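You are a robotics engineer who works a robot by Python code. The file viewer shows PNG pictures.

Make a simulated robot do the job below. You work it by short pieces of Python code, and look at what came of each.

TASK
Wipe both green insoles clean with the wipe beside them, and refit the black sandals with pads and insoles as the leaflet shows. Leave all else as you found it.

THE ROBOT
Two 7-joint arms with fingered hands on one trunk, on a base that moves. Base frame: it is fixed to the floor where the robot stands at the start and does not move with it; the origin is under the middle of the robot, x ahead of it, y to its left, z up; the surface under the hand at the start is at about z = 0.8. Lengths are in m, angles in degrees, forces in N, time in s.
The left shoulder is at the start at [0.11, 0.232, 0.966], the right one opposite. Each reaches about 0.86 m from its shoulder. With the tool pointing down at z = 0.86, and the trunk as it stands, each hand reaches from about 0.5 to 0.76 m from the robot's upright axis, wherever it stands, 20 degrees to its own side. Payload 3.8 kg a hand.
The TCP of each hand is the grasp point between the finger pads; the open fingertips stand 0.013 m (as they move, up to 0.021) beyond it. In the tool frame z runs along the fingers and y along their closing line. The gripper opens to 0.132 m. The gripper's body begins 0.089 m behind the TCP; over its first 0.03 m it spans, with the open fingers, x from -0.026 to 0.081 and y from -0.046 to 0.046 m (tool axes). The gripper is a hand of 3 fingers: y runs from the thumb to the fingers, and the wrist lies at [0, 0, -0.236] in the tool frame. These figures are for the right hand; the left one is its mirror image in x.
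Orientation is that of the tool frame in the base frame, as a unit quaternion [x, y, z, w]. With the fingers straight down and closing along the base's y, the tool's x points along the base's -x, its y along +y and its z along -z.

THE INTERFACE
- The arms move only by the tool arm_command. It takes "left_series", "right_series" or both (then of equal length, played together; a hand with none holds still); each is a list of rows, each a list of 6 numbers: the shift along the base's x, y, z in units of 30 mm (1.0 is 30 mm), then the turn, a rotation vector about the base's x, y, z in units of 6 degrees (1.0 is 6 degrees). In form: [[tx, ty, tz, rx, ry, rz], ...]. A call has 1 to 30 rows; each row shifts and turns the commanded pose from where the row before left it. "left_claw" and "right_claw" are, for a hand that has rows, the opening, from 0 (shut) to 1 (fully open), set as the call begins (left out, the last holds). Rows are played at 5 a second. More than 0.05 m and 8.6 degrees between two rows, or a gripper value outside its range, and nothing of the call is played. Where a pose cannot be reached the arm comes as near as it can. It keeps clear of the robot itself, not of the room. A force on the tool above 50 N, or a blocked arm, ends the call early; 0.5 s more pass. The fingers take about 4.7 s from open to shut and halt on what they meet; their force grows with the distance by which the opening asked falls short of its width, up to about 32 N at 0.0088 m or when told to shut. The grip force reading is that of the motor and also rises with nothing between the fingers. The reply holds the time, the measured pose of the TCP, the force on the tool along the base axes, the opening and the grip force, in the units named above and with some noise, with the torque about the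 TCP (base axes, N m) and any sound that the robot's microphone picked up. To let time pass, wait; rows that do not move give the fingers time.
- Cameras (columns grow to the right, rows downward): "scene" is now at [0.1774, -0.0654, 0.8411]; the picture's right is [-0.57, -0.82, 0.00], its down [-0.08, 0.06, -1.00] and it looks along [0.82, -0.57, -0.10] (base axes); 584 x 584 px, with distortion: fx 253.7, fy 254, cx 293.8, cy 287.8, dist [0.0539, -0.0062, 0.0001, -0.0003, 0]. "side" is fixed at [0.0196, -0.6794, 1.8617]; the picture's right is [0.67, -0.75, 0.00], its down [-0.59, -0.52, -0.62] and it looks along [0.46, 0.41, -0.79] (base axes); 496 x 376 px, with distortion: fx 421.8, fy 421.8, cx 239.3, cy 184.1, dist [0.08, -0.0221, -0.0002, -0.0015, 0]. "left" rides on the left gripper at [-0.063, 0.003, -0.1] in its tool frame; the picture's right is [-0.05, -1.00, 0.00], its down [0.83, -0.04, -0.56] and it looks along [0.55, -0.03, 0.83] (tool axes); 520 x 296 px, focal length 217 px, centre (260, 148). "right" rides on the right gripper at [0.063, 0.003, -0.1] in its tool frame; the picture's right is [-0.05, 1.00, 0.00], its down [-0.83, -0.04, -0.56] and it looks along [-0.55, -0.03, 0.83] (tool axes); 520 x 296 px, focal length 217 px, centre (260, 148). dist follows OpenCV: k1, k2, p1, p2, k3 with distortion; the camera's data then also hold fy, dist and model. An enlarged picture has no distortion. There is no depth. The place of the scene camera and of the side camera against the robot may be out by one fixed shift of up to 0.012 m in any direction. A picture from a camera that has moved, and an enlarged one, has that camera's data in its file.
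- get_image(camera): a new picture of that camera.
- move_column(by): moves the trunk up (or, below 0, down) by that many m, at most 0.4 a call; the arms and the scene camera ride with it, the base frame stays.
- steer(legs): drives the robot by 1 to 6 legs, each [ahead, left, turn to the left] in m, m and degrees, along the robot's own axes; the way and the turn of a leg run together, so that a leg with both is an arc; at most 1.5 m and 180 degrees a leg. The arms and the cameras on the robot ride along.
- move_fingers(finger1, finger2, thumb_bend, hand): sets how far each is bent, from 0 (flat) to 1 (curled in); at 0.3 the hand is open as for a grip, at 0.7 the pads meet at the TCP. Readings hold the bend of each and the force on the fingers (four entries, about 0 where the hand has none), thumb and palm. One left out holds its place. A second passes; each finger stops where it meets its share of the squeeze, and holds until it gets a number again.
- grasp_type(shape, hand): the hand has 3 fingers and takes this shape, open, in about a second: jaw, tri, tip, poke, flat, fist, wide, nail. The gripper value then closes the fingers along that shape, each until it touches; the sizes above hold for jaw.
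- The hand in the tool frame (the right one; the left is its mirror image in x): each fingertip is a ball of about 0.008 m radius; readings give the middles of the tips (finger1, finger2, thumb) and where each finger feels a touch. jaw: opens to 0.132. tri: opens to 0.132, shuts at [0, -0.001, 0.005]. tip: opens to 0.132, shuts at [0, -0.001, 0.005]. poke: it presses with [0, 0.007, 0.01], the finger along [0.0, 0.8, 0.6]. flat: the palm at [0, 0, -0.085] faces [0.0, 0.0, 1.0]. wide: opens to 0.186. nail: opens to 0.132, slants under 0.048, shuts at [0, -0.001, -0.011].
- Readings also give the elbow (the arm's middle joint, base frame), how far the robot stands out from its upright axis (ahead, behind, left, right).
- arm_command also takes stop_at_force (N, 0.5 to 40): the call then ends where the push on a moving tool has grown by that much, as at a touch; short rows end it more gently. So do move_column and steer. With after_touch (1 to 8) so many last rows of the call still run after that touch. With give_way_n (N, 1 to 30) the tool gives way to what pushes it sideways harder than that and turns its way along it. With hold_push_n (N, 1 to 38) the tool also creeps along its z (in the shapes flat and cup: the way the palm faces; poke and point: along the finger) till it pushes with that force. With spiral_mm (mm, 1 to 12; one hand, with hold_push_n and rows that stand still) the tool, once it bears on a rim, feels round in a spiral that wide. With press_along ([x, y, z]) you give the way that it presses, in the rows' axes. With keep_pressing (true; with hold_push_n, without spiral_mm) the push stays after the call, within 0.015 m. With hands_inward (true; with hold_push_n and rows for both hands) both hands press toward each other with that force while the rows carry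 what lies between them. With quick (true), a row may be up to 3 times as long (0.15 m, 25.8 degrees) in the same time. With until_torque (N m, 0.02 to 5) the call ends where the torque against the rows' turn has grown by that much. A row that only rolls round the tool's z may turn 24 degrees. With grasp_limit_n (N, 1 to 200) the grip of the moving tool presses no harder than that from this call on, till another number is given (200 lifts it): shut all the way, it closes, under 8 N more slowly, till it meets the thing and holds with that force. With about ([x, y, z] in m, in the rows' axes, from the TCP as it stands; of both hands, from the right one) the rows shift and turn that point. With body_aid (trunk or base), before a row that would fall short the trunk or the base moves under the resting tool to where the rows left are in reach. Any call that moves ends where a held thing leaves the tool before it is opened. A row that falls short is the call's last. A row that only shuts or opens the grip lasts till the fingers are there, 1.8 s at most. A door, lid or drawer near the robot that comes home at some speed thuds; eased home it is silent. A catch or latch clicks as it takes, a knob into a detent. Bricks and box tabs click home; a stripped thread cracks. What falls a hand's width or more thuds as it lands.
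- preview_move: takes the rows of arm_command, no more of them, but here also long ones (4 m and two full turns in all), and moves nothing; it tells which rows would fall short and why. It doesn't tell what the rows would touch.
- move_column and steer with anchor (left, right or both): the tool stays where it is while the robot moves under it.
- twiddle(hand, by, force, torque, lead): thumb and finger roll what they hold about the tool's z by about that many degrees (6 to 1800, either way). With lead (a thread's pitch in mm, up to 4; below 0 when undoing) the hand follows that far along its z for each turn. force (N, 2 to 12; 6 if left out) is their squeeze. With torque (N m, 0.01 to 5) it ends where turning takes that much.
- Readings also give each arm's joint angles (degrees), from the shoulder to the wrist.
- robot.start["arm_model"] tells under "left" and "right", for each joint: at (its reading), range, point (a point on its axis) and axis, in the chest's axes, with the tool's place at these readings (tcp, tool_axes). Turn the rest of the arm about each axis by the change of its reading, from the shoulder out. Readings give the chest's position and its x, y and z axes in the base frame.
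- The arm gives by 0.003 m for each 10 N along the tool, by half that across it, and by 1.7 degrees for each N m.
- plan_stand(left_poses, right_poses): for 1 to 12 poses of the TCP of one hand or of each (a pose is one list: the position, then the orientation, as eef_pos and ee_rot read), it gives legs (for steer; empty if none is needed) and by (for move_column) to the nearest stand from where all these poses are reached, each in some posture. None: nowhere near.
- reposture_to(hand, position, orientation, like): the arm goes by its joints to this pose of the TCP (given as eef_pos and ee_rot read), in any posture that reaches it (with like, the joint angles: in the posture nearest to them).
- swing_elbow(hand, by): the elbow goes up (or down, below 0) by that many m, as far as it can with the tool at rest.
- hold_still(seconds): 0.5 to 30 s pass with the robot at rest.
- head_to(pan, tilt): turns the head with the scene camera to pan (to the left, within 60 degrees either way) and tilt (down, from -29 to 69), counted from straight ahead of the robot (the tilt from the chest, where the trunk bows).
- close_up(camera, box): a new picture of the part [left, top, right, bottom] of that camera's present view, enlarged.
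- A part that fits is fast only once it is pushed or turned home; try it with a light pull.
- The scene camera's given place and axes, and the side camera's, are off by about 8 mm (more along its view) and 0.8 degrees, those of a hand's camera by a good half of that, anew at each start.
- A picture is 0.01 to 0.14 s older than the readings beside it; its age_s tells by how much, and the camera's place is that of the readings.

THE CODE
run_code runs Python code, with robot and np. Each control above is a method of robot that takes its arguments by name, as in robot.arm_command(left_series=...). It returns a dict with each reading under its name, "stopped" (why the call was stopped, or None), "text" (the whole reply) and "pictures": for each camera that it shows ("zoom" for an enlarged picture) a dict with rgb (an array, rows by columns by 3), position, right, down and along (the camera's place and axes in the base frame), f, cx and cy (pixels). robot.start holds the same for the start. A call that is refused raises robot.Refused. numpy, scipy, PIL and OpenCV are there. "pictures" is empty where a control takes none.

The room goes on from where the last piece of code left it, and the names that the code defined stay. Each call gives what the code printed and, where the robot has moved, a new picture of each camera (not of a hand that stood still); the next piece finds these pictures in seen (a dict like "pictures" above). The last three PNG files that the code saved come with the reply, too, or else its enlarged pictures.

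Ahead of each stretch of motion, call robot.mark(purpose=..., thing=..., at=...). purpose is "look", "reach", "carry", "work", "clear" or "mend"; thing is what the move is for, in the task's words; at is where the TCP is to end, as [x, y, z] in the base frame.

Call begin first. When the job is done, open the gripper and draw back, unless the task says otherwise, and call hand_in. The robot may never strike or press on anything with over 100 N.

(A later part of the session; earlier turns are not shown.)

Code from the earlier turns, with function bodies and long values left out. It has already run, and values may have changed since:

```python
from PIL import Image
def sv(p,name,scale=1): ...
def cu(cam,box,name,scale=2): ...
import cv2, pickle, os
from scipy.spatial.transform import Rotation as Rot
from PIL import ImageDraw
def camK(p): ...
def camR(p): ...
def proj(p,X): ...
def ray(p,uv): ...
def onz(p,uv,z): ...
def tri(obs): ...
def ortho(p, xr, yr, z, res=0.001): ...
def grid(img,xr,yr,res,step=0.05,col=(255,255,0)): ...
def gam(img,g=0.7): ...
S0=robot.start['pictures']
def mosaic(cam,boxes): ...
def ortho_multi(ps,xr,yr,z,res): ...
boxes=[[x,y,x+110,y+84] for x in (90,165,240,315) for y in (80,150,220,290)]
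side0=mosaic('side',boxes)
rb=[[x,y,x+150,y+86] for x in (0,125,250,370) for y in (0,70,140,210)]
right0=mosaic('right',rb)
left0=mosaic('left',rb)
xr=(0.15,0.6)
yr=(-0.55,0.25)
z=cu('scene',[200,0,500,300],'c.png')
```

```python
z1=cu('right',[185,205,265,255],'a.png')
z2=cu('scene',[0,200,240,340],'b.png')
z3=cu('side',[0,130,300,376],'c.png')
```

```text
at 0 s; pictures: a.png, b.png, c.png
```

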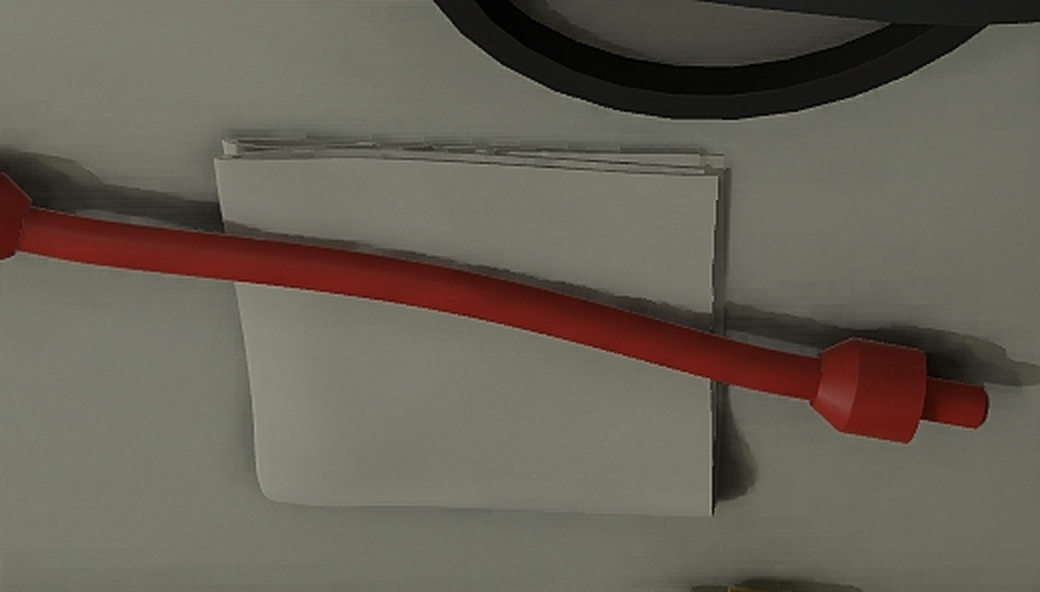

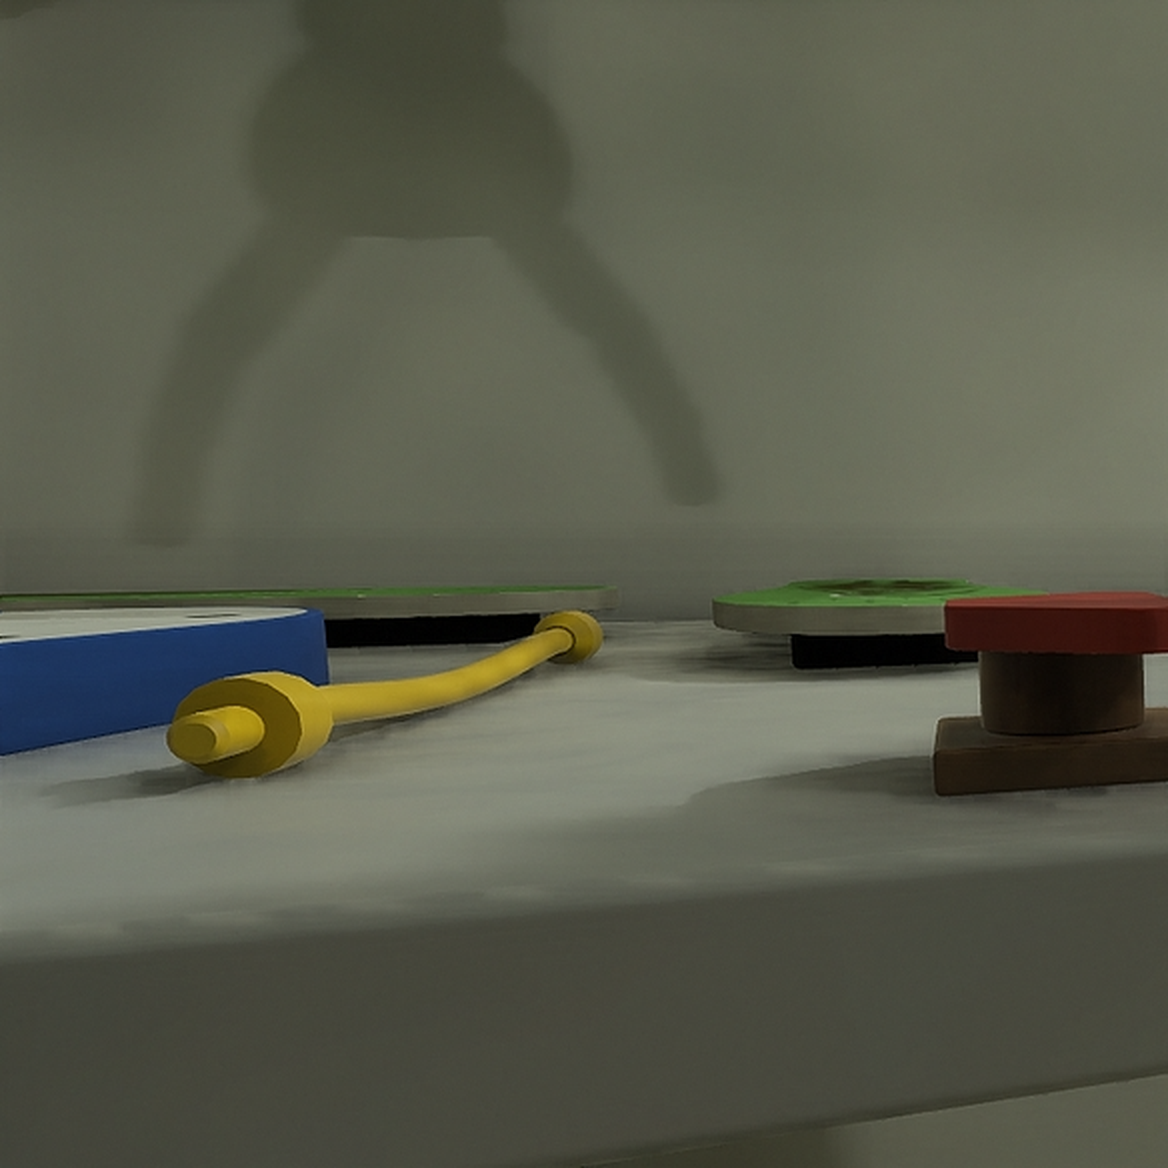

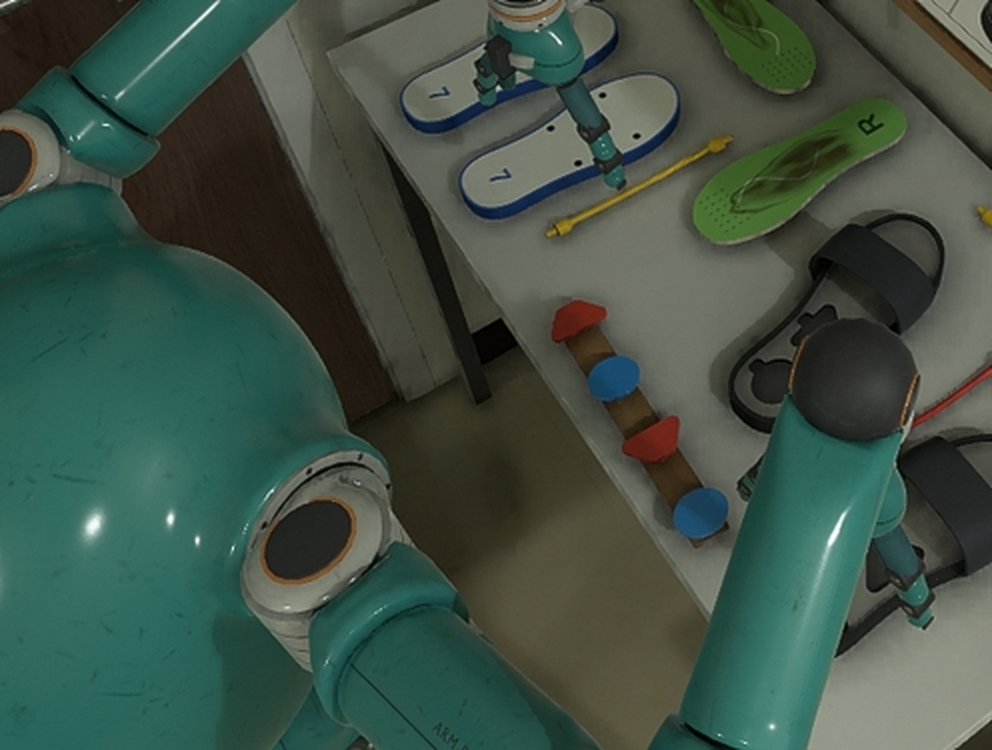

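```python
AM=robot.start['arm_model']
def fk(hand,q,cp,ca):
    m=AM[hand]; R=np.eye(3); t=np.zeros(3); pts=[]
    for i in range(7):
        p=np.array(m['point'][i]); a=np.array(m['axis'][i])
        pts.append(R@p+t)
        Ri=Rot.from_rotvec(a/np.linalg.norm(a)*np.radians(q[i]-m['at'][i])).as_matrix()
        t=R@(p-Ri@p)+t; R=R@Ri
    tcp=R@np.array(m['tcp'])+t; T=R@np.array(m['tool_axes']).T
    C=np.array(ca).T
    return C@tcp+cp, C@T, np.array(pts)@C.T+cp
st=robot.start
for h in ('left','right'):
    a,b,c=fk(h,st[h+'_joint angles'],np.array(st['chest position']),st['chest axes']); print(a.round(4),b.round(3),c.round(3))
R0=np.array([[-1,0,0],[0,1,0],[0,0,-1.]])
def ori(yaw=0,tilt=0,tdir=0):
    # tool down, turned by yaw about z; then finger direction leaned by tilt toward heading tdir
    Rz=Rot.from_euler('z',yaw,degrees=True).as_matrix()
    d=np.array([np.cos(np.radians(tdir)),np.sin(np.radians(tdir)),0]); ax=np.cross([0,0,-1.],d)
    return Rot.from_rotvec(ax*np.radians(tilt)).as_matrix()@Rz@R0
def pose(p,R): return list(map(float,p))+list(map(float,Rot.from_matrix(R).as_quat()))
def ps(l=None,r=None):
    kw={}
    if l: kw['left_poses']=l
    if r: kw['right_poses']=r
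    print(robot.plan_stand(**kw)['text'])
ps(r=[pose([0.642,-0.575,0.815],ori())])
ps(r=[pose([0.642,-0.575,0.815],ori()),pose([0.31,-0.34,0.83],ori()),pose([0.37,-0.13,0.83],ori())])
ps(r=[pose([0.79,0.11,0.83],ori()),pose([0.57,-0.15,0.83],ori())],l=[pose([0.79,0.14,0.83],ori()),pose([0.76,-0.18,0.83],ori())])
r=robot.preview_move(right_series=[[(0.642-0.325)/.03,(-0.575+0.48)/.03,-1,0,0,0],[0,0,-3.7,0,0,0]]); print(r['text']); print(r.keys())
```

```text
[ 0.4346 -0.0686  0.9878] [[-1.    -0.001 -0.   ]
 [-0.001  1.     0.001]
 [ 0.     0.001 -1.   ]] [[ 0.08   0.173  0.944]
 [ 0.111  0.231  0.966]
 [ 0.201  0.229  1.   ]
 [ 0.408  0.197  1.089]
 [ 0.436  0.114  1.138]
 [ 0.435 -0.069  1.224]
 [ 0.435 -0.069  1.169]]
[ 0.3253 -0.4801  0.9569] [[-1.    -0.001 -0.001]
 [-0.001  1.    -0.   ]
 [ 0.001 -0.    -1.   ]] [[ 0.08  -0.175  0.944]
 [ 0.072 -0.241  0.961]
 [ 0.063 -0.334  0.985]
 [ 0.07  -0.551  1.055]
 [ 0.155 -0.546  1.107]
 [ 0.325 -0.48   1.193]
 [ 0.325 -0.48   1.138]]
legs: [[0.15, -0.15, 0.0]]
by: 0.1
legs: [[0.075, -0.225, 0.0]]
by: -0.1
legs: None
by: None
right hand would fall short: row 1, 2 (row 1: joint 2 at its end (1 is at the shoulder); short by 0.079 m and 0.0 degrees; no clear posture reaches the last pose from here; it does with the base 0.1 m ahead and 0.0 to the left; it does with the tool turned by [-11.0, -11.0, 0.0] degrees about the base axes; with body_aid the robot looks for a place from which the rows are in reach)
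right fingertips at the last pose, as now bent (base frame): [[0.63, -0.501, 0.81], [0.654, -0.501, 0.81], [0.642, -0.65, 0.812]]
dict_keys(['stopped', 'text', 'right hand would fall short', 'right fingertips at the last pose, as now bent (base frame)', 'pictures'])
at 0 s; pictures: scene, side
```

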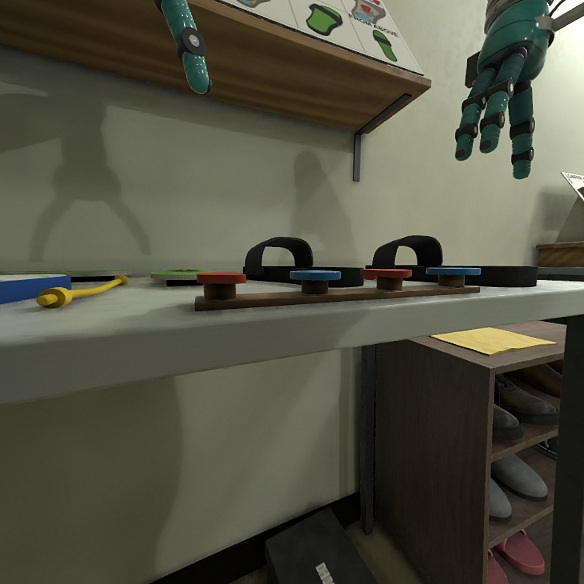

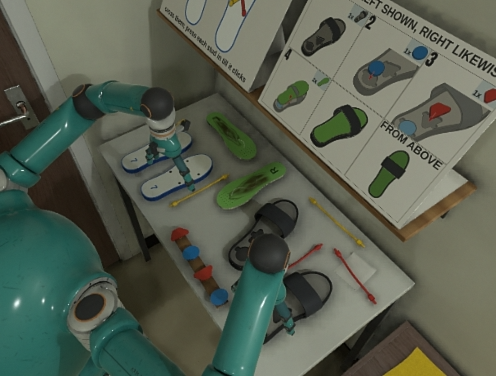

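```python
def cug(cam,box,name,scale=2,g=0.6,step=50):
    z=robot.close_up(camera=cam,box=box)['pictures']['zoom']; show(z,name,scale,g,step); return z
def show(z,name,scale=2,g=0.6,step=50,pts=None):
    im=Image.fromarray(gam(z['rgb'],g)); im=im.resize((int(im.width*scale),int(im.height*scale)),Image.LANCZOS); d=ImageDraw.Draw(im)
    if pts is not None:
        for u,v in pts:
            u=(u+.5)*scale-.5;v=(v+.5)*scale-.5; d.ellipse([u-1.5,v-1.5,u+1.5,v+1.5],fill=(255,0,255))
    im.save(name)
sA=cug('scene',[145,230,255,340],'a.png')
sB=cug('scene',[240,215,370,345],'b.png')
sC=cug('scene',[400,200,584,384],'c.png')
for i in range(3):
    r=robot.get_image(camera='right'); print(r['text'],r['pictures']['right']['position'],r['pictures']['right']['along'])
print(onz(S0['side'],[(150,246),(112,268),(158,243)],0))
```

```text
taken [ 0.2614 -0.4764  1.0572] [ 0.5563 -0.0294 -0.8305]
taken [ 0.2614 -0.4764  1.0572] [ 0.5563 -0.0294 -0.8305]
taken [ 0.2614 -0.4764  1.0572] [ 0.5563 -0.0294 -0.8305]
[[ 5.17099070e-01  3.62962723e-01  2.22044605e-16]
 [ 3.18591183e-01  4.06865943e-01 -2.22044605e-16]
 [ 5.54814320e-01  3.46124540e-01  2.22044605e-16]]
at 0 s; pictures: a.png, b.png, c.png
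```

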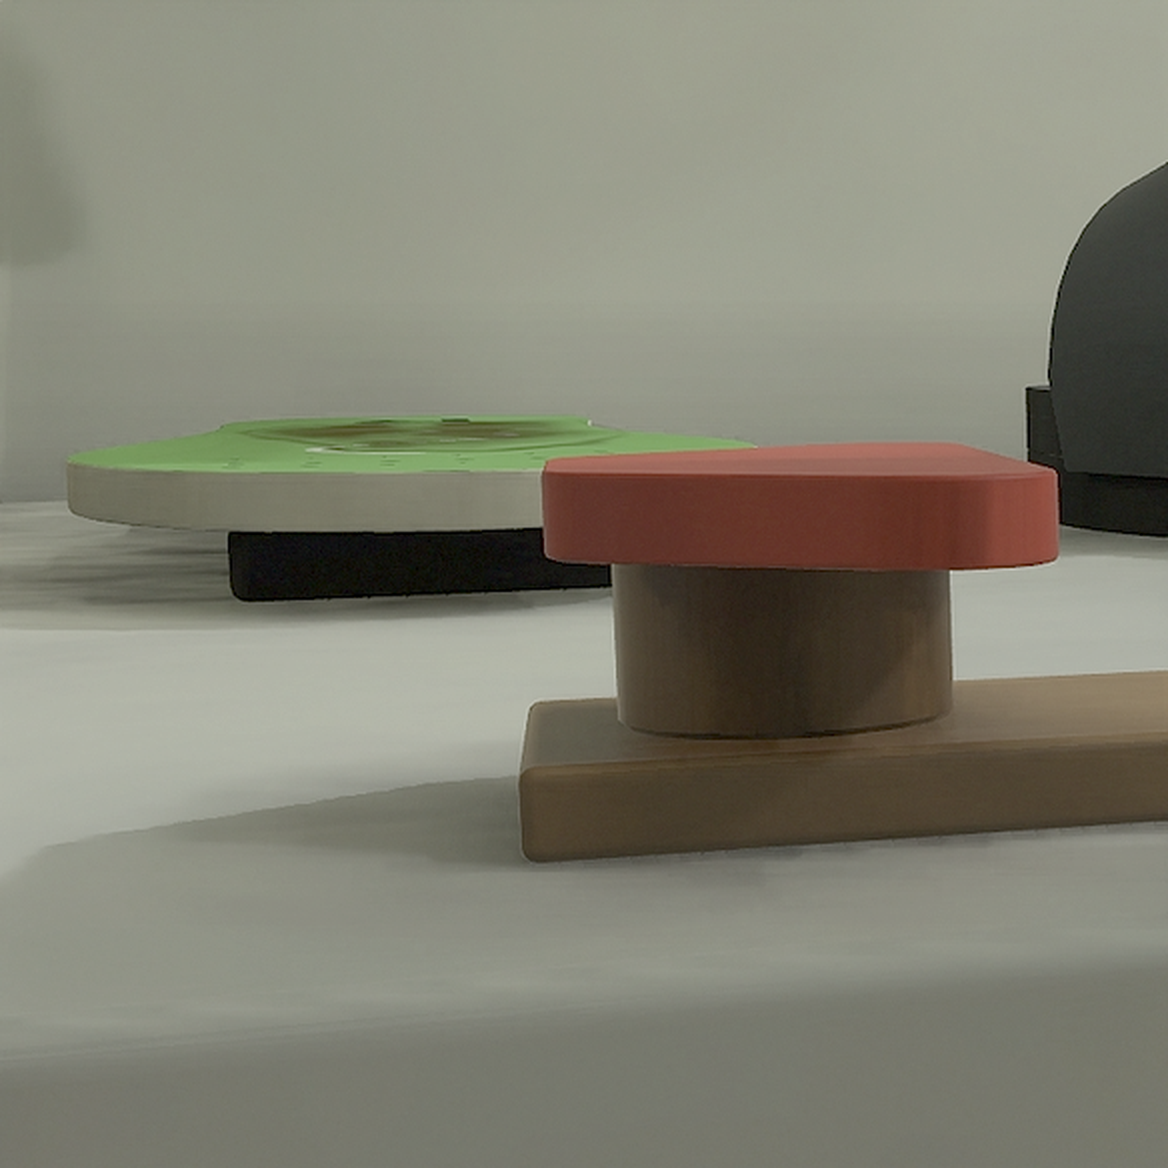

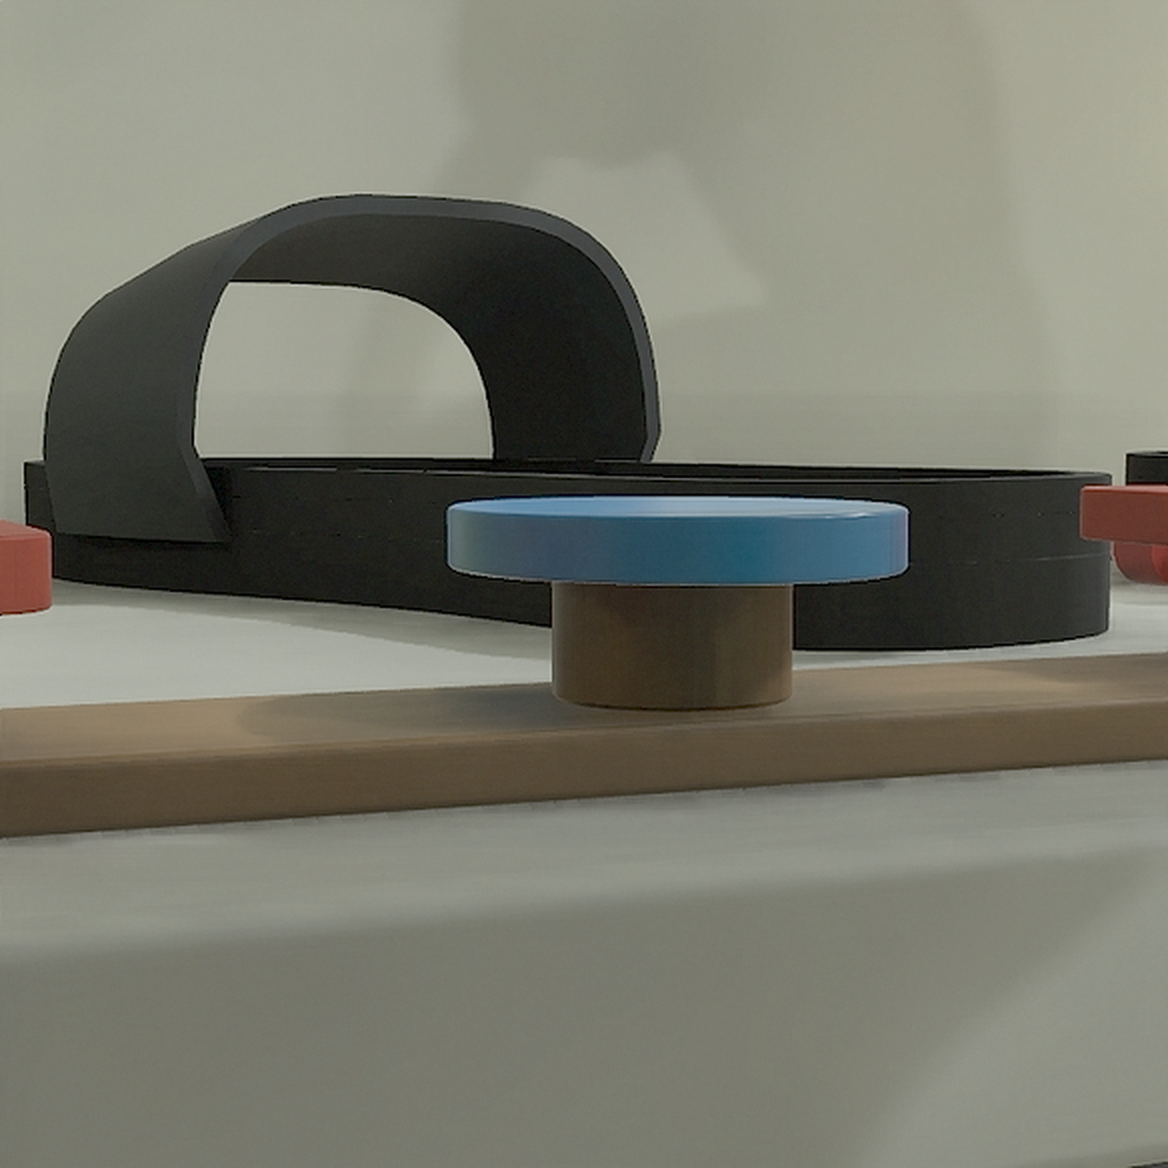

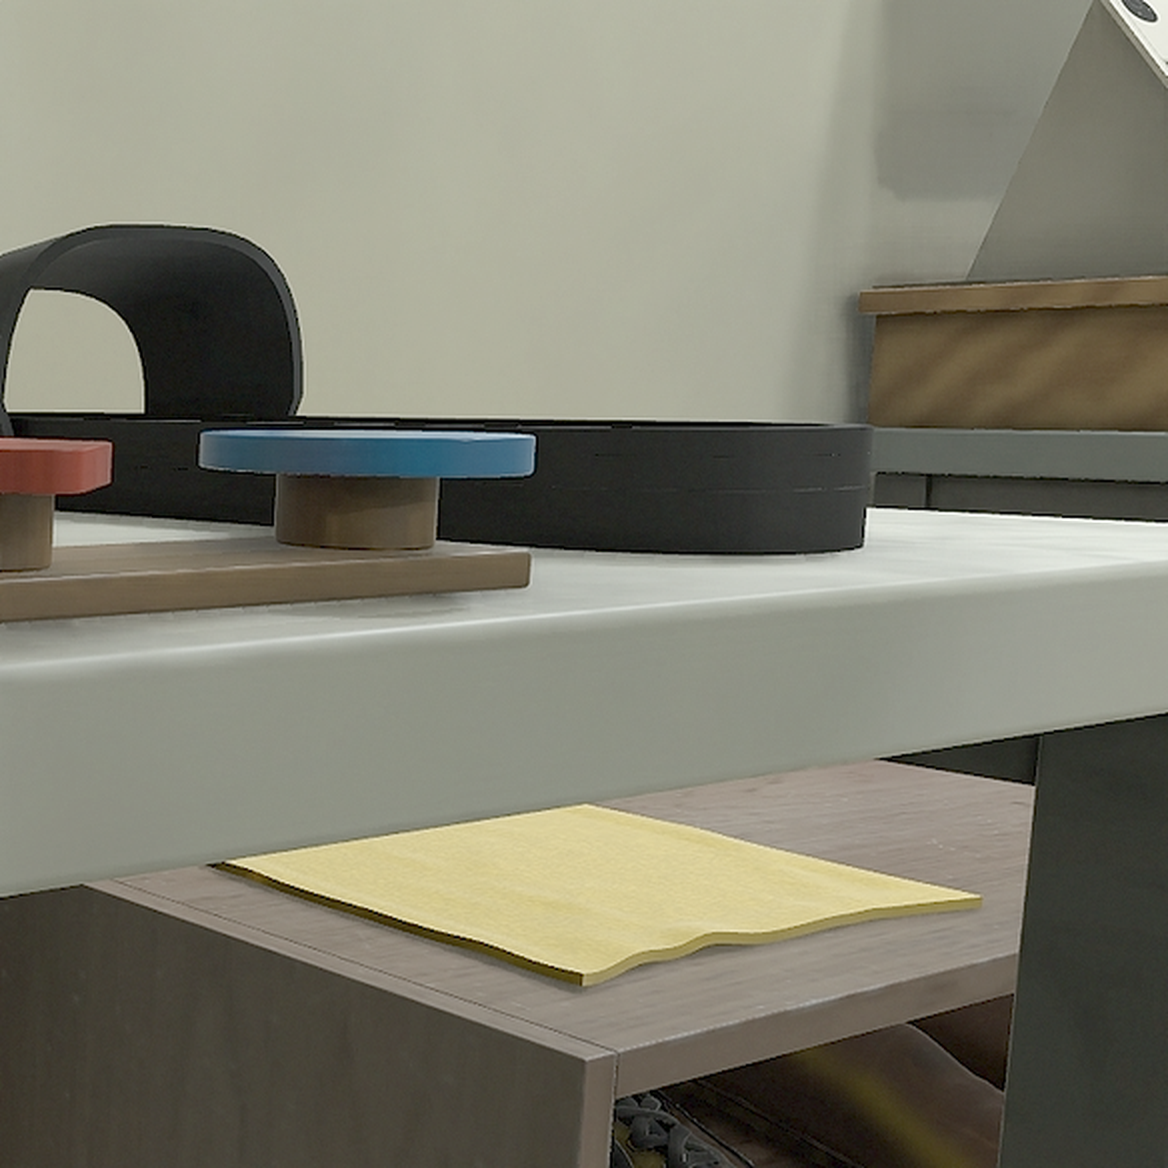

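```python
TH=np.radians(-13); U=np.array([np.cos(TH),np.sin(TH),0]); V=np.array([-np.sin(TH),np.cos(TH),0])
def uv2(u,v,z=0): return U*u+V*v+np.array([0,0,z])
def touv(P): P=np.array(P); return np.stack([P@U,P@V,P[...,2]],-1)
def h2(u,v): return ((u+.5)/2-.5,(v+.5)/2-.5)
def zat(p,px,xy):
    D=ray(p,[h2(*q) for q in px]); o=np.array(p['position']); d=np.linalg.norm(np.array(xy)-o[:2])
    return o+D*(d/np.linalg.norm(D[:,:2],axis=1))[:,None]
np.set_printoptions(precision=4,suppress=True,linewidth=160)
print('red pad top,bot',zat(sA,[(980,474),(980,570)],(0.346,-0.129))[:,2])
print('peg bottom',zat(sA,[(790,738)],(0.36,-0.12))[:,2])
print('rail corner top,bot',zat(sA,[(528,768),(528,862)],(0.364,-0.105))[:,2])
print('insole R toe top,bot',zat(sA,[(400,472),(400,531)],(0.525,-0.14))[:,2])
print('riser bottom',zat(sA,[(238,600)],(0.555,-0.13)))
print('sandal A heel',zat(sB,[(950,483),(950,515),(950,565),(950,650)],(0.40,-0.295))[:,2])
print('blue',zat(sB,[(680,516),(680,584)],(0.335,-0.185))[:,2])
print('sandal B heel',zat(sC,[(740,430),(740,456),(740,491),(740,554)],(0.29,-0.445))[:,2])
print('strap A',zat(sB,[(420,195),(420,214)],(0.55,-0.31))[:,2],zat(sB,[(300,284)],(0.61,-0.31))[:,2])
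print('L toe tip, riser end',touv(zat(z2,[(617,600),(540,625)],(0.74,-0.08))))
# shelf
print('shelf', touv(zat(z,[(896,308),(896,335)],(0.5,-0.635))))
D=ray(S0['side'],[(20,105),(10,125),(75,140)]); o=S0['side']['position']
print(touv(o+D*((0.44-o@V)/(D@V))[:,None]))
from scipy.optimize import least_squares
CP0=np.array(st['chest position']); CA0=np.array(st['chest axes'])
def chest_at(x,y,hd,cp=CP0,ca=CA0):
    Rz=Rot.from_euler('z',hd,degrees=True).as_matrix(); return Rz@cp+np.array([x,y,0]), (Rz@ca.T).T
def ik(hand,p,R,ch,q0,w=0.002):
    rg=np.array(AM[hand]['range']); q0=np.clip(np.array(q0,float),rg[:,0]+.01,rg[:,1]-.01)
    def f(q):
        a,b,c=fk(hand,q,*ch); return np.r_[(a-p)*100,Rot.from_matrix(b@R.T).as_rotvec()*30,(q-q0)*w]
    s=least_squares(f,q0,bounds=(rg[:,0],rg[:,1])); a,b,c=fk(hand,s.x,*ch)
    return s.x,np.linalg.norm(a-p),c
def tst(hand,p,R,ch,q0,name=''):
    q,e,c=ik(hand,np.array(p),R,ch,q0); print(name,hand,q.round(0),'err %.4f'%e,'elbow',touv(c[3]).round(3),'wrist',touv(c[5]).round(3)); return q
qL=st['left_joint angles']; qRn=[120,30,-50,60,-60,100,90]
for (u,v,hd) in [(0.09,-0.25,-35),(0.09,-0.3,-30),(0.09,-0.2,-35)]:
    b=uv2(u,v); ch=chest_at(b[0],b[1],hd); tst('left',[0.642,-0.572,0.815],ori(175),ch,[140,10,-56,40,-70,110,-140],str((u,v,hd)));tst('left',[0.642,-0.572,0.815],ori(175),ch,[140,10,-56,40,-70,110,140],str((u,v,hd)))
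```

```text
red pad top,bot [0.8331 0.8269]
peg bottom [0.8148]
rail corner top,bot [0.8135 0.8072]
insole R toe top,bot [0.8265 0.8194]
riser bottom [[ 0.5562 -0.1224  0.8095]]
sandal A heel [0.8341 0.8297 0.8229 0.8112]
blue [0.8339 0.828 ]
sandal B heel [0.8354 0.8306 0.8241 0.8125]
strap A [0.8863 0.8827] [0.8725]
L toe tip, riser end [[0.7414 0.0763 0.8221]
 [0.7367 0.0993 0.8138]]
shelf [[ 0.628  -0.5081  1.2183]
 [ 0.6276 -0.5085  1.2044]]
[[0.2016 0.44   1.0526]
 [0.1536 0.44   1.0025]
 [0.2957 0.44   0.8585]]
(0.09, -0.25, -35) left [ 127.   49.  -74.   79.  -90.   93. -172.] err 0.0525 elbow [ 0.599 -0.113  1.008] wrist [ 0.673 -0.4    1.042]
(0.09, -0.25, -35) left [128.  39. -69.  49. -90. 100. 159.] err 0.0000 elbow [ 0.588 -0.169  1.   ] wrist [ 0.754 -0.413  1.051]
(0.09, -0.3, -30) left [ 128.   49.  -75.   83.  -90.   93. -172.] err 0.0573 elbow [ 0.585 -0.12   1.01 ] wrist [ 0.664 -0.407  1.04 ]
(0.09, -0.3, -30) left [128.  39. -69.  52. -90. 100. 157.] err 0.0000 elbow [ 0.58  -0.176  0.998] wrist [ 0.754 -0.413  1.051]
(0.09, -0.2, -35) left [ 130.   42.  -76.   72.  -90.   91. -172.] err 0.0565 elbow [ 0.592 -0.101  1.011] wrist [ 0.667 -0.389  1.04 ]
(0.09, -0.2, -35) left [133.  24. -73.  26. -90.  98. 151.] err 0.0000 elbow [ 0.552 -0.197  1.007] wrist [ 0.754 -0.413  1.051]
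at 0 s; pictures: none, as the robot has not moved
```

```python
from scipy.spatial.transform import Slerp
CUR=dict(robot.start); LOG=[]
def upd(r,show=None):
    CUR.update({k:v for k,v in r.items() if k!='pictures'}); LOG.append({k:v for k,v in r.items() if k!='pictures'})
    s='t=%s stopped=%s'%(r.get('time'),r.get('stopped'))
    for h in (show or []):
        s+='\n %s pos %s uv %s F %s M %s w %s ff %s elbow %s q %s'%(h,np.array(CUR[h+'_eef_pos']),touv(CUR[h+'_eef_pos'])[:2].round(4),CUR[h+'_force'],CUR[h+'_moment'],CUR[h+'_gripper_width'],CUR[h+'_finger forces'],touv(CUR[h+'_elbow']).round(3),CUR[h+'_joint angles'])
    ex={k:v for k,v in r.items() if k not in robot.start}
    if ex: s+='\n extra '+str(ex)
    print(s); return r
def cur(h): return np.array(CUR[h+'_eef_pos'],float),Rot.from_quat(CUR[h+'_ee_rot']).as_matrix()
def leg_to(u,v,hd):
    x,y,h=CUR['robot x, y, heading']; b=uv2(u,v); d=Rot.from_euler('z',-h,degrees=True).apply([b[0]-x,b[1]-y,0])[:2]; th=np.radians(hd-h)
    if abs(th)>1e-4:
        Vm=np.array([[np.sin(th)/th,-(1-np.cos(th))/th],[(1-np.cos(th))/th,np.sin(th)/th]]); d=np.linalg.solve(Vm,d)
    return [float(d[0]),float(d[1]),float(hd-h)]
def base(): 
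    x,y,h=CUR['robot x, y, heading']; return touv([x,y,0])[:2].round(4),h
lg=leg_to(0.085,-0.27,-33); half=[a/2 for a in lg]; print(lg)
robot.mark(purpose='reach',thing='wipe',at=[0.642,-0.572,0.815])
r=upd(robot.steer(legs=[half]),['left','right']); print(r['text']); print(half,base())
```

```text
[0.10169674383120735, -0.26780553276481356, -33.3]
t=2.2 stopped=None
 left pos [ 0.4256 -0.3303  0.9883] uv [ 0.489  -0.2261] F [0.2, 0.1, -0.2] M [0.02, -0.01, 0.02] w 0.1321 ff [0.0, 0.0, 0.0, 0.0, 0.1, 0.0] elbow [0.479 0.042 1.09 ] q [144.6, 30.0, -56.2, 80.6, -71.9, 115.2, 0.4]
 right pos [ 0.2033 -0.692   0.9562] uv [ 0.3538 -0.6285] F [-0.7, -0.2, -0.6] M [0.0, 0.0, 0.02] w 0.1319 ff [0.0, 0.1, 0.0, 0.1, 0.0, 0.0] elbow [ 0.094 -0.684  1.057] q [-56.1, 92.5, 121.1, 106.5, -65.1, 115.2, 111.2]
time: 2.2
left_eef_pos: [0.4256, -0.3303, 0.9883]
left_ee_rot: [0.145, 0.989, 0.0, 0.0]
left_force: [0.2, 0.1, -0.2]
left_moment: [0.02, -0.01, 0.02]
left_gripper_width: 0.1321
left_finger_force: 0.0
left_shape: jaw
left_bend: [0.3, 0.3, 0.3]
left_finger forces: [0.0, 0.0, 0.0, 0.0, 0.1, 0.0]
left_fingertips: [[-0.0117, 0.0738, 0.0052], [0.0121, 0.0736, 0.0057], [-0.0002, -0.075, 0.0047]]
left_joint angles: [144.6, 30.0, -56.2, 80.6, -71.9, 115.2, 0.4]
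left_elbow: [0.4759, -0.0664, 1.0905]
right_eef_pos: [0.2033, -0.692, 0.9562]
right_ee_rot: [0.146, 0.989, 0.0, -0.001]
right_force: [-0.7, -0.2, -0.6]
right_moment: [0.0, 0.0, 0.02]
right_gripper_width: 0.1319
right_finger_force: 0.1
right_shape: jaw
right_bend: [0.3, 0.3, 0.3]
right_finger forces: [0.0, 0.1, 0.0, 0.1, 0.0, 0.0]
right_fingertips: [[0.0112, 0.074, 0.0047], [-0.0118, 0.0741, 0.0047], [0.0003, -0.0751, 0.0046]]
right_joint angles: [-56.1, 92.5, 121.1, 106.5, -65.1, 115.2, 111.2]
right_elbow: [-0.0625, -0.6872, 1.0571]
trunk travel left (down, up): [-0.25, 0.231]
robot x, y, heading: [0.027, -0.1399, -16.9]
stands out: [0.521, 0.298, 0.296, 0.62]
chest position: [0.0904, -0.1585, 0.9568]
chest axes: [[0.7814, -0.2352, -0.578], [0.2884, 0.9575, 0.0002], [0.5534, -0.1668, 0.8161]]
head pan, tilt: [-34.9, 5.6]
[0.05084837191560367, -0.13390276638240678, -16.65] (array([ 0.0578, -0.1302]), -16.9)
at 2 s; pictures: scene, right, left, side
```

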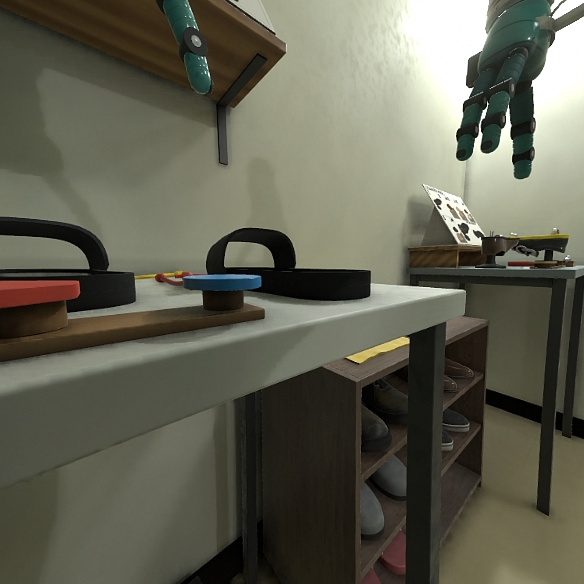

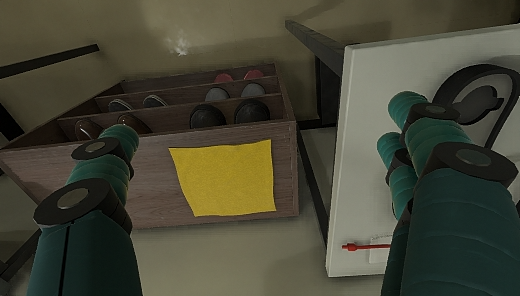

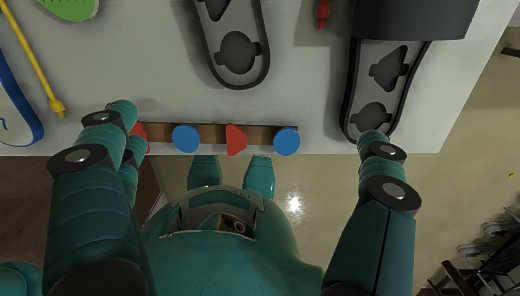

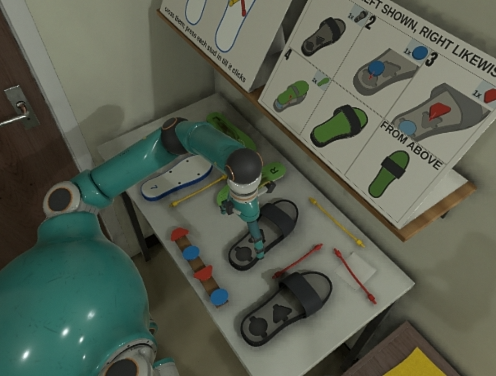

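```python
print(touv(onz(seen['scene'],[(543,513)],0)),touv(onz(seen['right'],[(98,48)],0)))
VIEWS={}
def snap(name,cam,boxes=None):
    if boxes is None: boxes=rb
    ps_=mosaic(cam,boxes); full=robot.get_image(camera=cam)['pictures'][cam]
    VIEWS[name]=dict(cam=cam,tiles=ps_,full=full,st=dict(CUR)); return ps_
VIEWS['r0']=dict(cam='right',tiles=right0,full=S0['right'],st=dict(robot.start))
VIEWS['l0']=dict(cam='left',tiles=left0,full=S0['left'],st=dict(robot.start))
VIEWS['s0']=dict(cam='side',tiles=side0,full=S0['side'],st=dict(robot.start))
snap('l1','left'); snap('r1','right')
sb=[[x,y,x+83,y+63] for x in range(100,380,65) for y in range(85,330,46)]
sb=[[b[0],min(b[1],313),b[2],min(b[3],376)] for b in sb]
snap('s1','side',sb)
xr=(0.22,0.72);yr=(-0.68,-0.08)
grid(gam(ortho_multi(VIEWS['s1']['tiles'],xr,yr,0.823,0.0005),0.6),xr,yr,0.0005).save('a.png')
grid(gam(ortho_multi(VIEWS['l1']['tiles'],xr,yr,0.823,0.0005),0.6),xr,yr,0.0005).save('b.png')
cug('scene',[120,230,220,330],'c.png')
```

```text
[[ 0.3616 -1.3813  0.    ]] [[ 0.3712 -1.3627  0.    ]]
at 2 s; pictures: a.png, b.png, c.png
```

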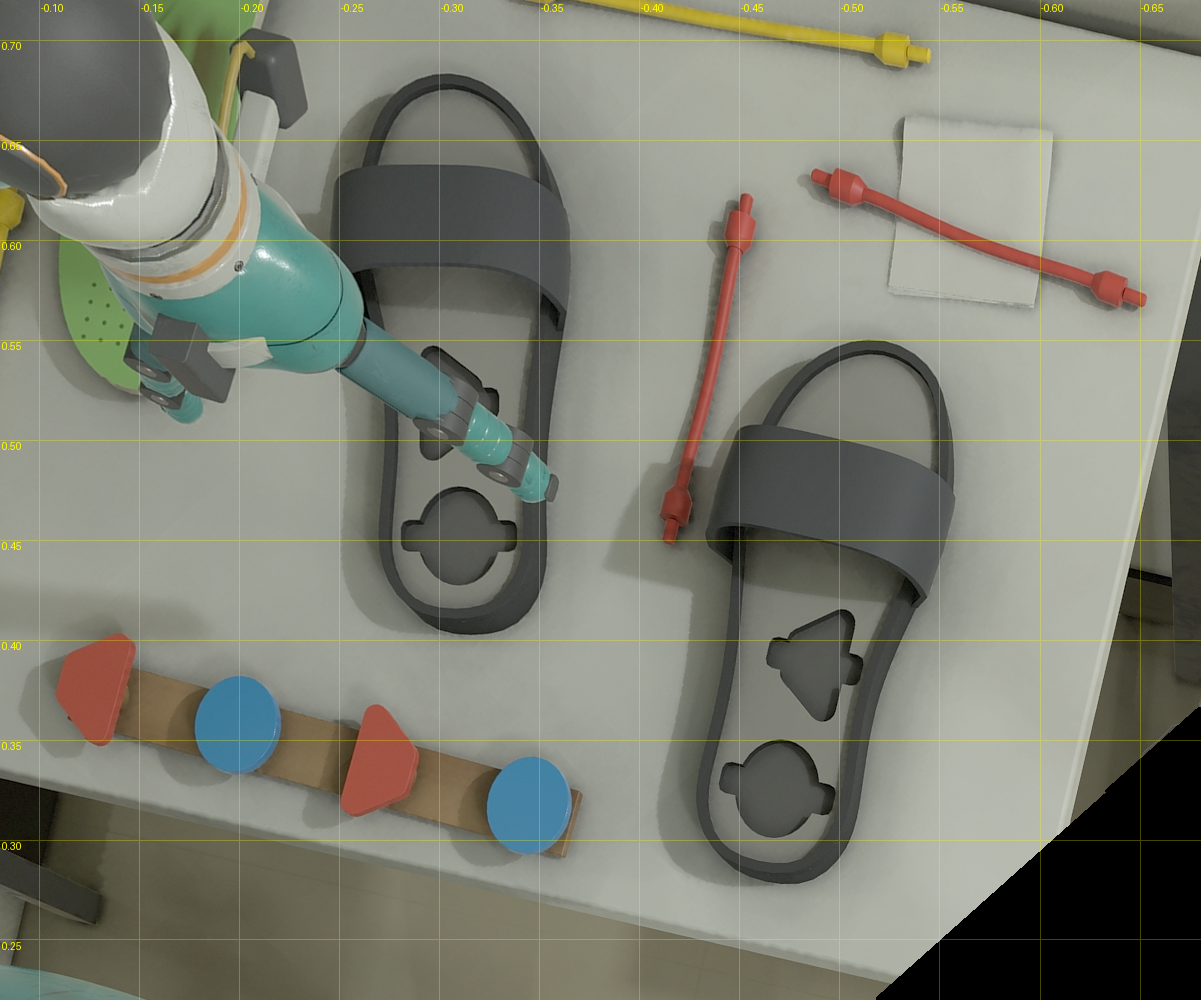

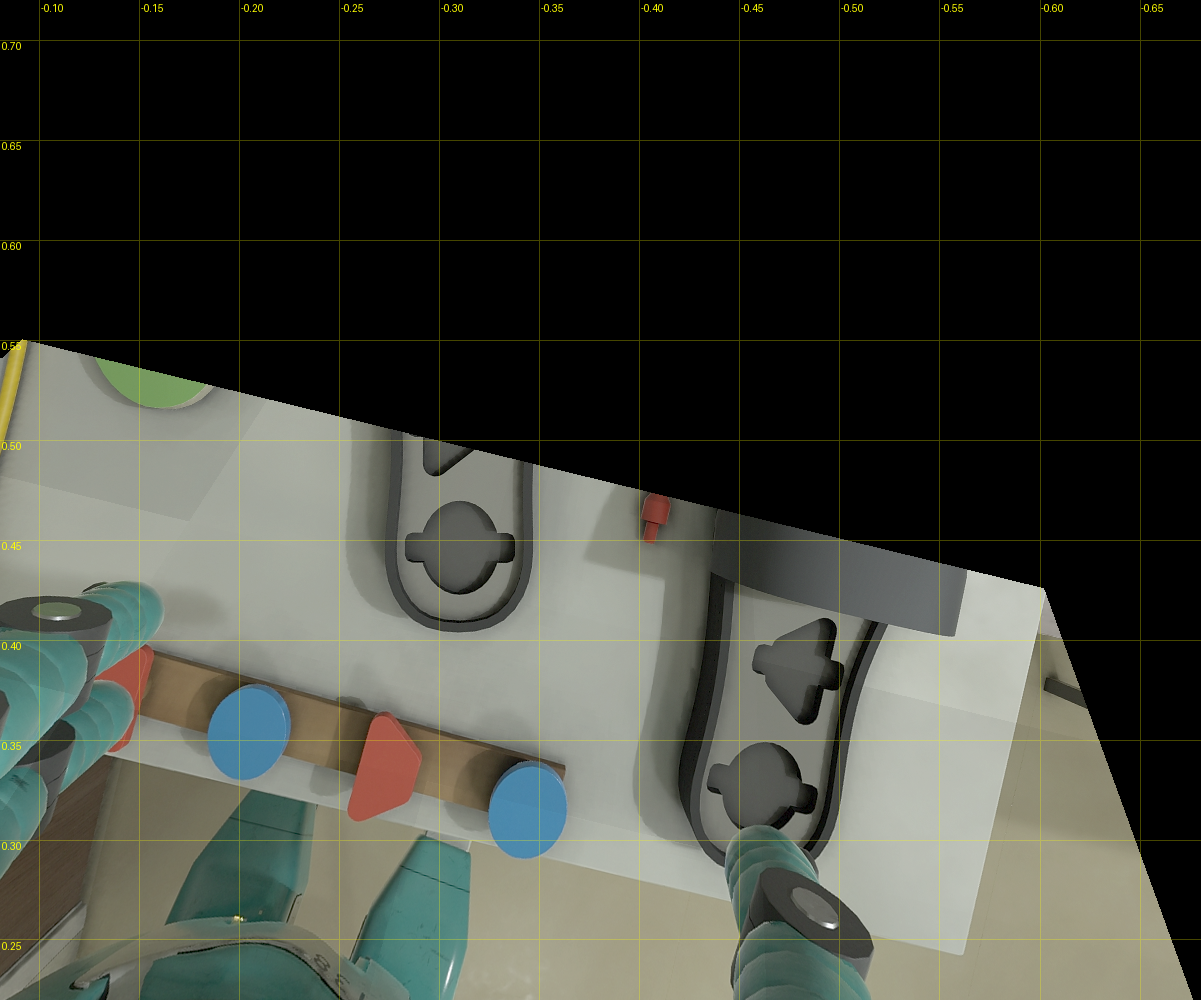

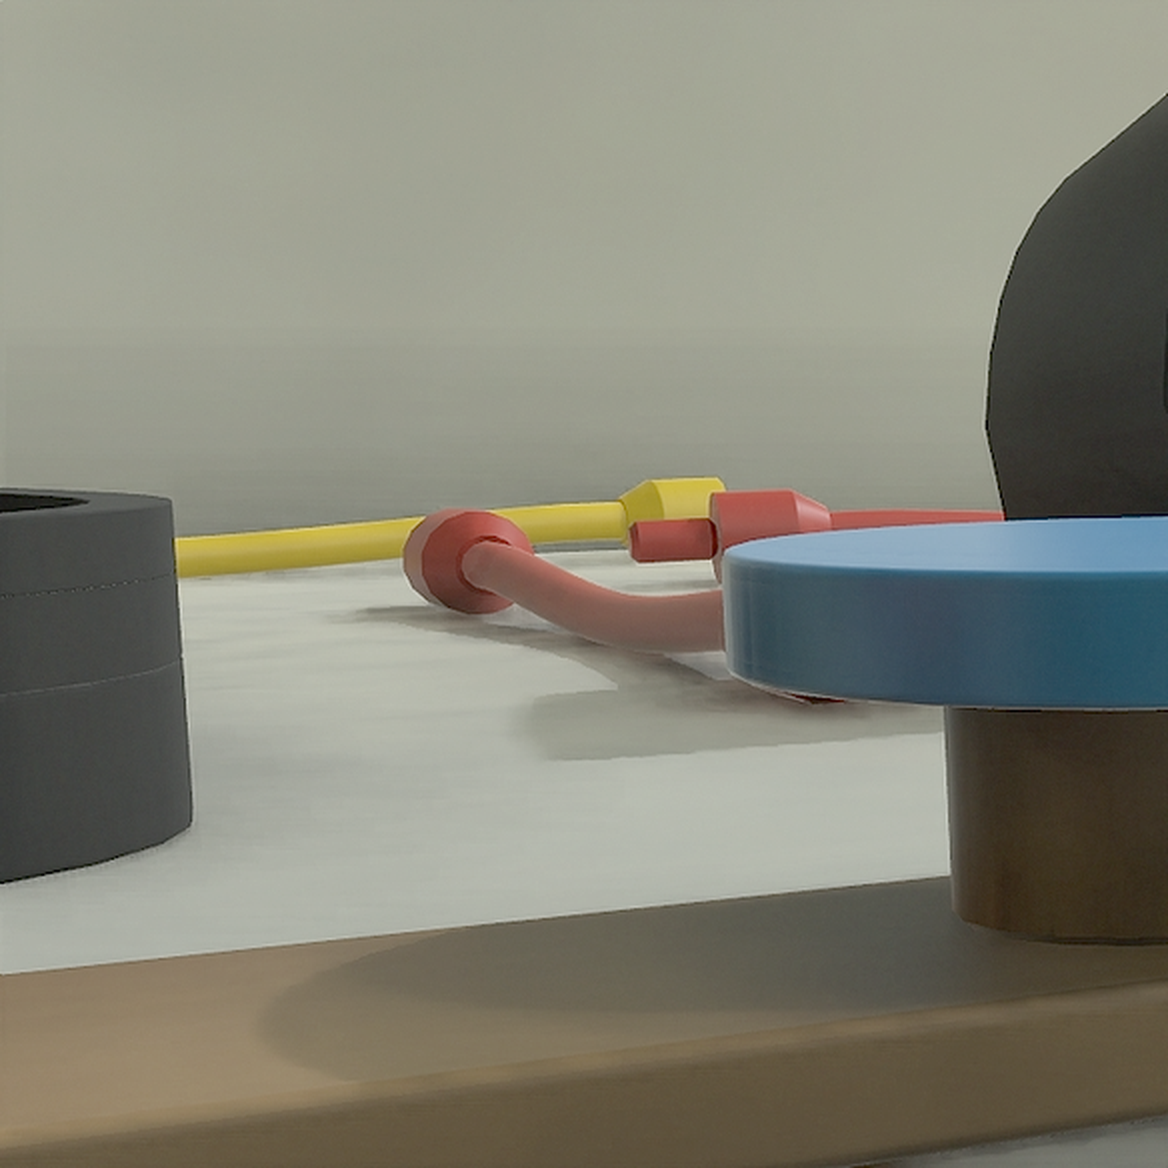

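```python
r=upd(robot.steer(legs=[leg_to(0.083,-0.27,-33)]),['left','right']); print(base())
snap('l2','left')
def path_rows(p0,R0_,wps,vmax=0.03,wmax=7.5,n=None,ease=True):
    # wps: list of (pos,R); smooth path through them, eased at both ends
    P=[np.array(p0,float)]+[np.array(w[0],float) for w in wps]; Rs=[R0_]+[w[1] for w in wps]
    seg=[max(np.linalg.norm(P[i+1]-P[i])/vmax,np.degrees(Rot.from_matrix(Rs[i+1]@Rs[i].T).magnitude())/wmax,1e-3) for i in range(len(P)-1)]
    T=np.r_[0,np.cumsum(seg)]
    if n is None: n=int(np.ceil(T[-1]+(1.0 if ease and T[-1]>1.5 else 0)))
    w=np.ones(n)
    if ease and n>=3: w[0]=.55; w[-1]=.45
    s=np.minimum(np.cumsum(w)/w.sum()*T[-1],T[-1])
    sl=Slerp(T,Rot.from_matrix(Rs)); PP=np.array(P)
    pts=np.stack([np.interp(s,T,PP[:,k]) for k in range(3)],1); rs=sl(s).as_matrix()
    rows=[];pp=P[0];rr=Rs[0]
    for p,R in zip(pts,rs):
        rows.append([float(a) for a in np.r_[(p-pp)/0.03,np.degrees(Rot.from_matrix(R@rr.T).as_rotvec())/6]]); pp=p;rr=R
    return rows
def rows_to(h,wps,**k): p,R=cur(h); return path_rows(p,R,wps,**k)
def pv(**k):
    r=robot.preview_move(**{h+'_series':v for h,v in k.items()}); print(r['text'])
def chest(): return np.array(CUR['chest position']),np.array(CUR['chest axes'])
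def sim(h,rows,every=3):
    p,R=cur(h); q=np.array(CUR[h+'_joint angles'])
    for i,w in enumerate(rows):
        p=p+np.array(w[:3])*.03; R=Rot.from_rotvec(np.radians(np.array(w[3:])*6)).as_matrix()@R
        q,e,c=ik(h,p,R,chest(),q)
        if i%every==0 or i==len(rows)-1: print(i,touv(p).round(3),q.round(0),'err %.4f'%e,'elbow',touv(c[3]).round(3),'wrist',touv(c[5]).round(3))
wps=[(uv2(0.555,-0.47,0.925),ori(40)),(uv2(0.65,-0.445,0.895),ori(115)),(np.array([0.642,-0.572,0.872]),ori(175))]
rows=rows_to('left',wps,wmax=8); print(len(rows)); pv(left=rows); sim('left',rows)
```

```text
t=4.3 stopped=None
 left pos [ 0.3495 -0.5748  0.9876] uv [ 0.4698 -0.4814] F [-0.1, -0.5, 0.8] M [-0.01, -0.02, -0.01] w 0.1321 ff [0.0, 0.0, 0.0, 0.1, 0.0, 0.0] elbow [ 0.539 -0.224  1.088] q [144.6, 30.0, -56.2, 80.6, -71.9, 115.2, 0.4]
 right pos [ 0.0351 -0.8615  0.958 ] uv [ 0.228  -0.8315] F [-0.1, -0.3, -0.1] M [0.0, -0.02, -0.01] w 0.1319 ff [0.0, 0.0, 0.0, 0.0, 0.1, 0.1] elbow [-0.039 -0.808  1.055] q [-56.1, 92.5, 121.1, 106.5, -65.1, 115.2, 111.2]
(array([ 0.088 , -0.2704]), -32.9)
27
every row is in reach
left fingertips at the last pose, as now bent (base frame): [[0.625, -0.646, 0.867], [0.649, -0.648, 0.867], [0.65, -0.499, 0.868]]
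0 [ 0.475 -0.481  0.984] [144.  31. -57.  81. -72. 115.   4.] err 0.0000 elbow [ 0.539 -0.22   1.088] wrist [ 0.475 -0.481  1.22 ]
3 [ 0.503 -0.477  0.963] [143.  33. -60.  81. -73. 112.  24.] err 0.0000 elbow [ 0.549 -0.206  1.081] wrist [ 0.503 -0.477  1.2  ]
6 [ 0.531 -0.473  0.943] [141.  36. -64.  81. -74. 109.  43.] err 0.0000 elbow [ 0.556 -0.195  1.073] wrist [ 0.531 -0.473  1.179]
9 [ 0.559 -0.469  0.924] [140.  38. -67.  79. -75. 107.  63.] err 0.0000 elbow [ 0.562 -0.185  1.067] wrist [ 0.559 -0.469  1.16 ]
12 [ 0.59  -0.461  0.914] [139.  39. -69.  76. -76. 105.  81.] err 0.0000 elbow [ 0.566 -0.175  1.064] wrist [ 0.59  -0.461  1.15 ]
15 [ 0.62  -0.453  0.904] [139.  41. -72.  73. -77. 104. 100.] err 0.0000 elbow [ 0.568 -0.169  1.062] wrist [ 0.62  -0.453  1.141]
18 [ 0.651 -0.445  0.895] [138.  41. -74.  68. -77. 103. 118.] err 0.0000 elbow [ 0.57  -0.166  1.059] wrist [ 0.651 -0.445  1.131]
21 [ 0.692 -0.432  0.886] [138.  41. -76.  60. -79. 102. 134.] err 0.0000 elbow [ 0.571 -0.167  1.055] wrist [ 0.692 -0.432  1.122]
24 [ 0.734 -0.419  0.876] [137.  39. -79.  49. -80. 101. 148.] err 0.0000 elbow [ 0.57  -0.177  1.049] wrist [ 0.734 -0.419  1.113]
26 [ 0.754 -0.413  0.872] [137.  37. -80.  42. -80. 101. 154.] err 0.0000 elbow [ 0.568 -0.188  1.046] wrist [ 0.754 -0.413  1.108]
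at 4 s; pictures: scene, right, left, side, 159_zoom.png, 160_zoom.png, 161_zoom.png
```

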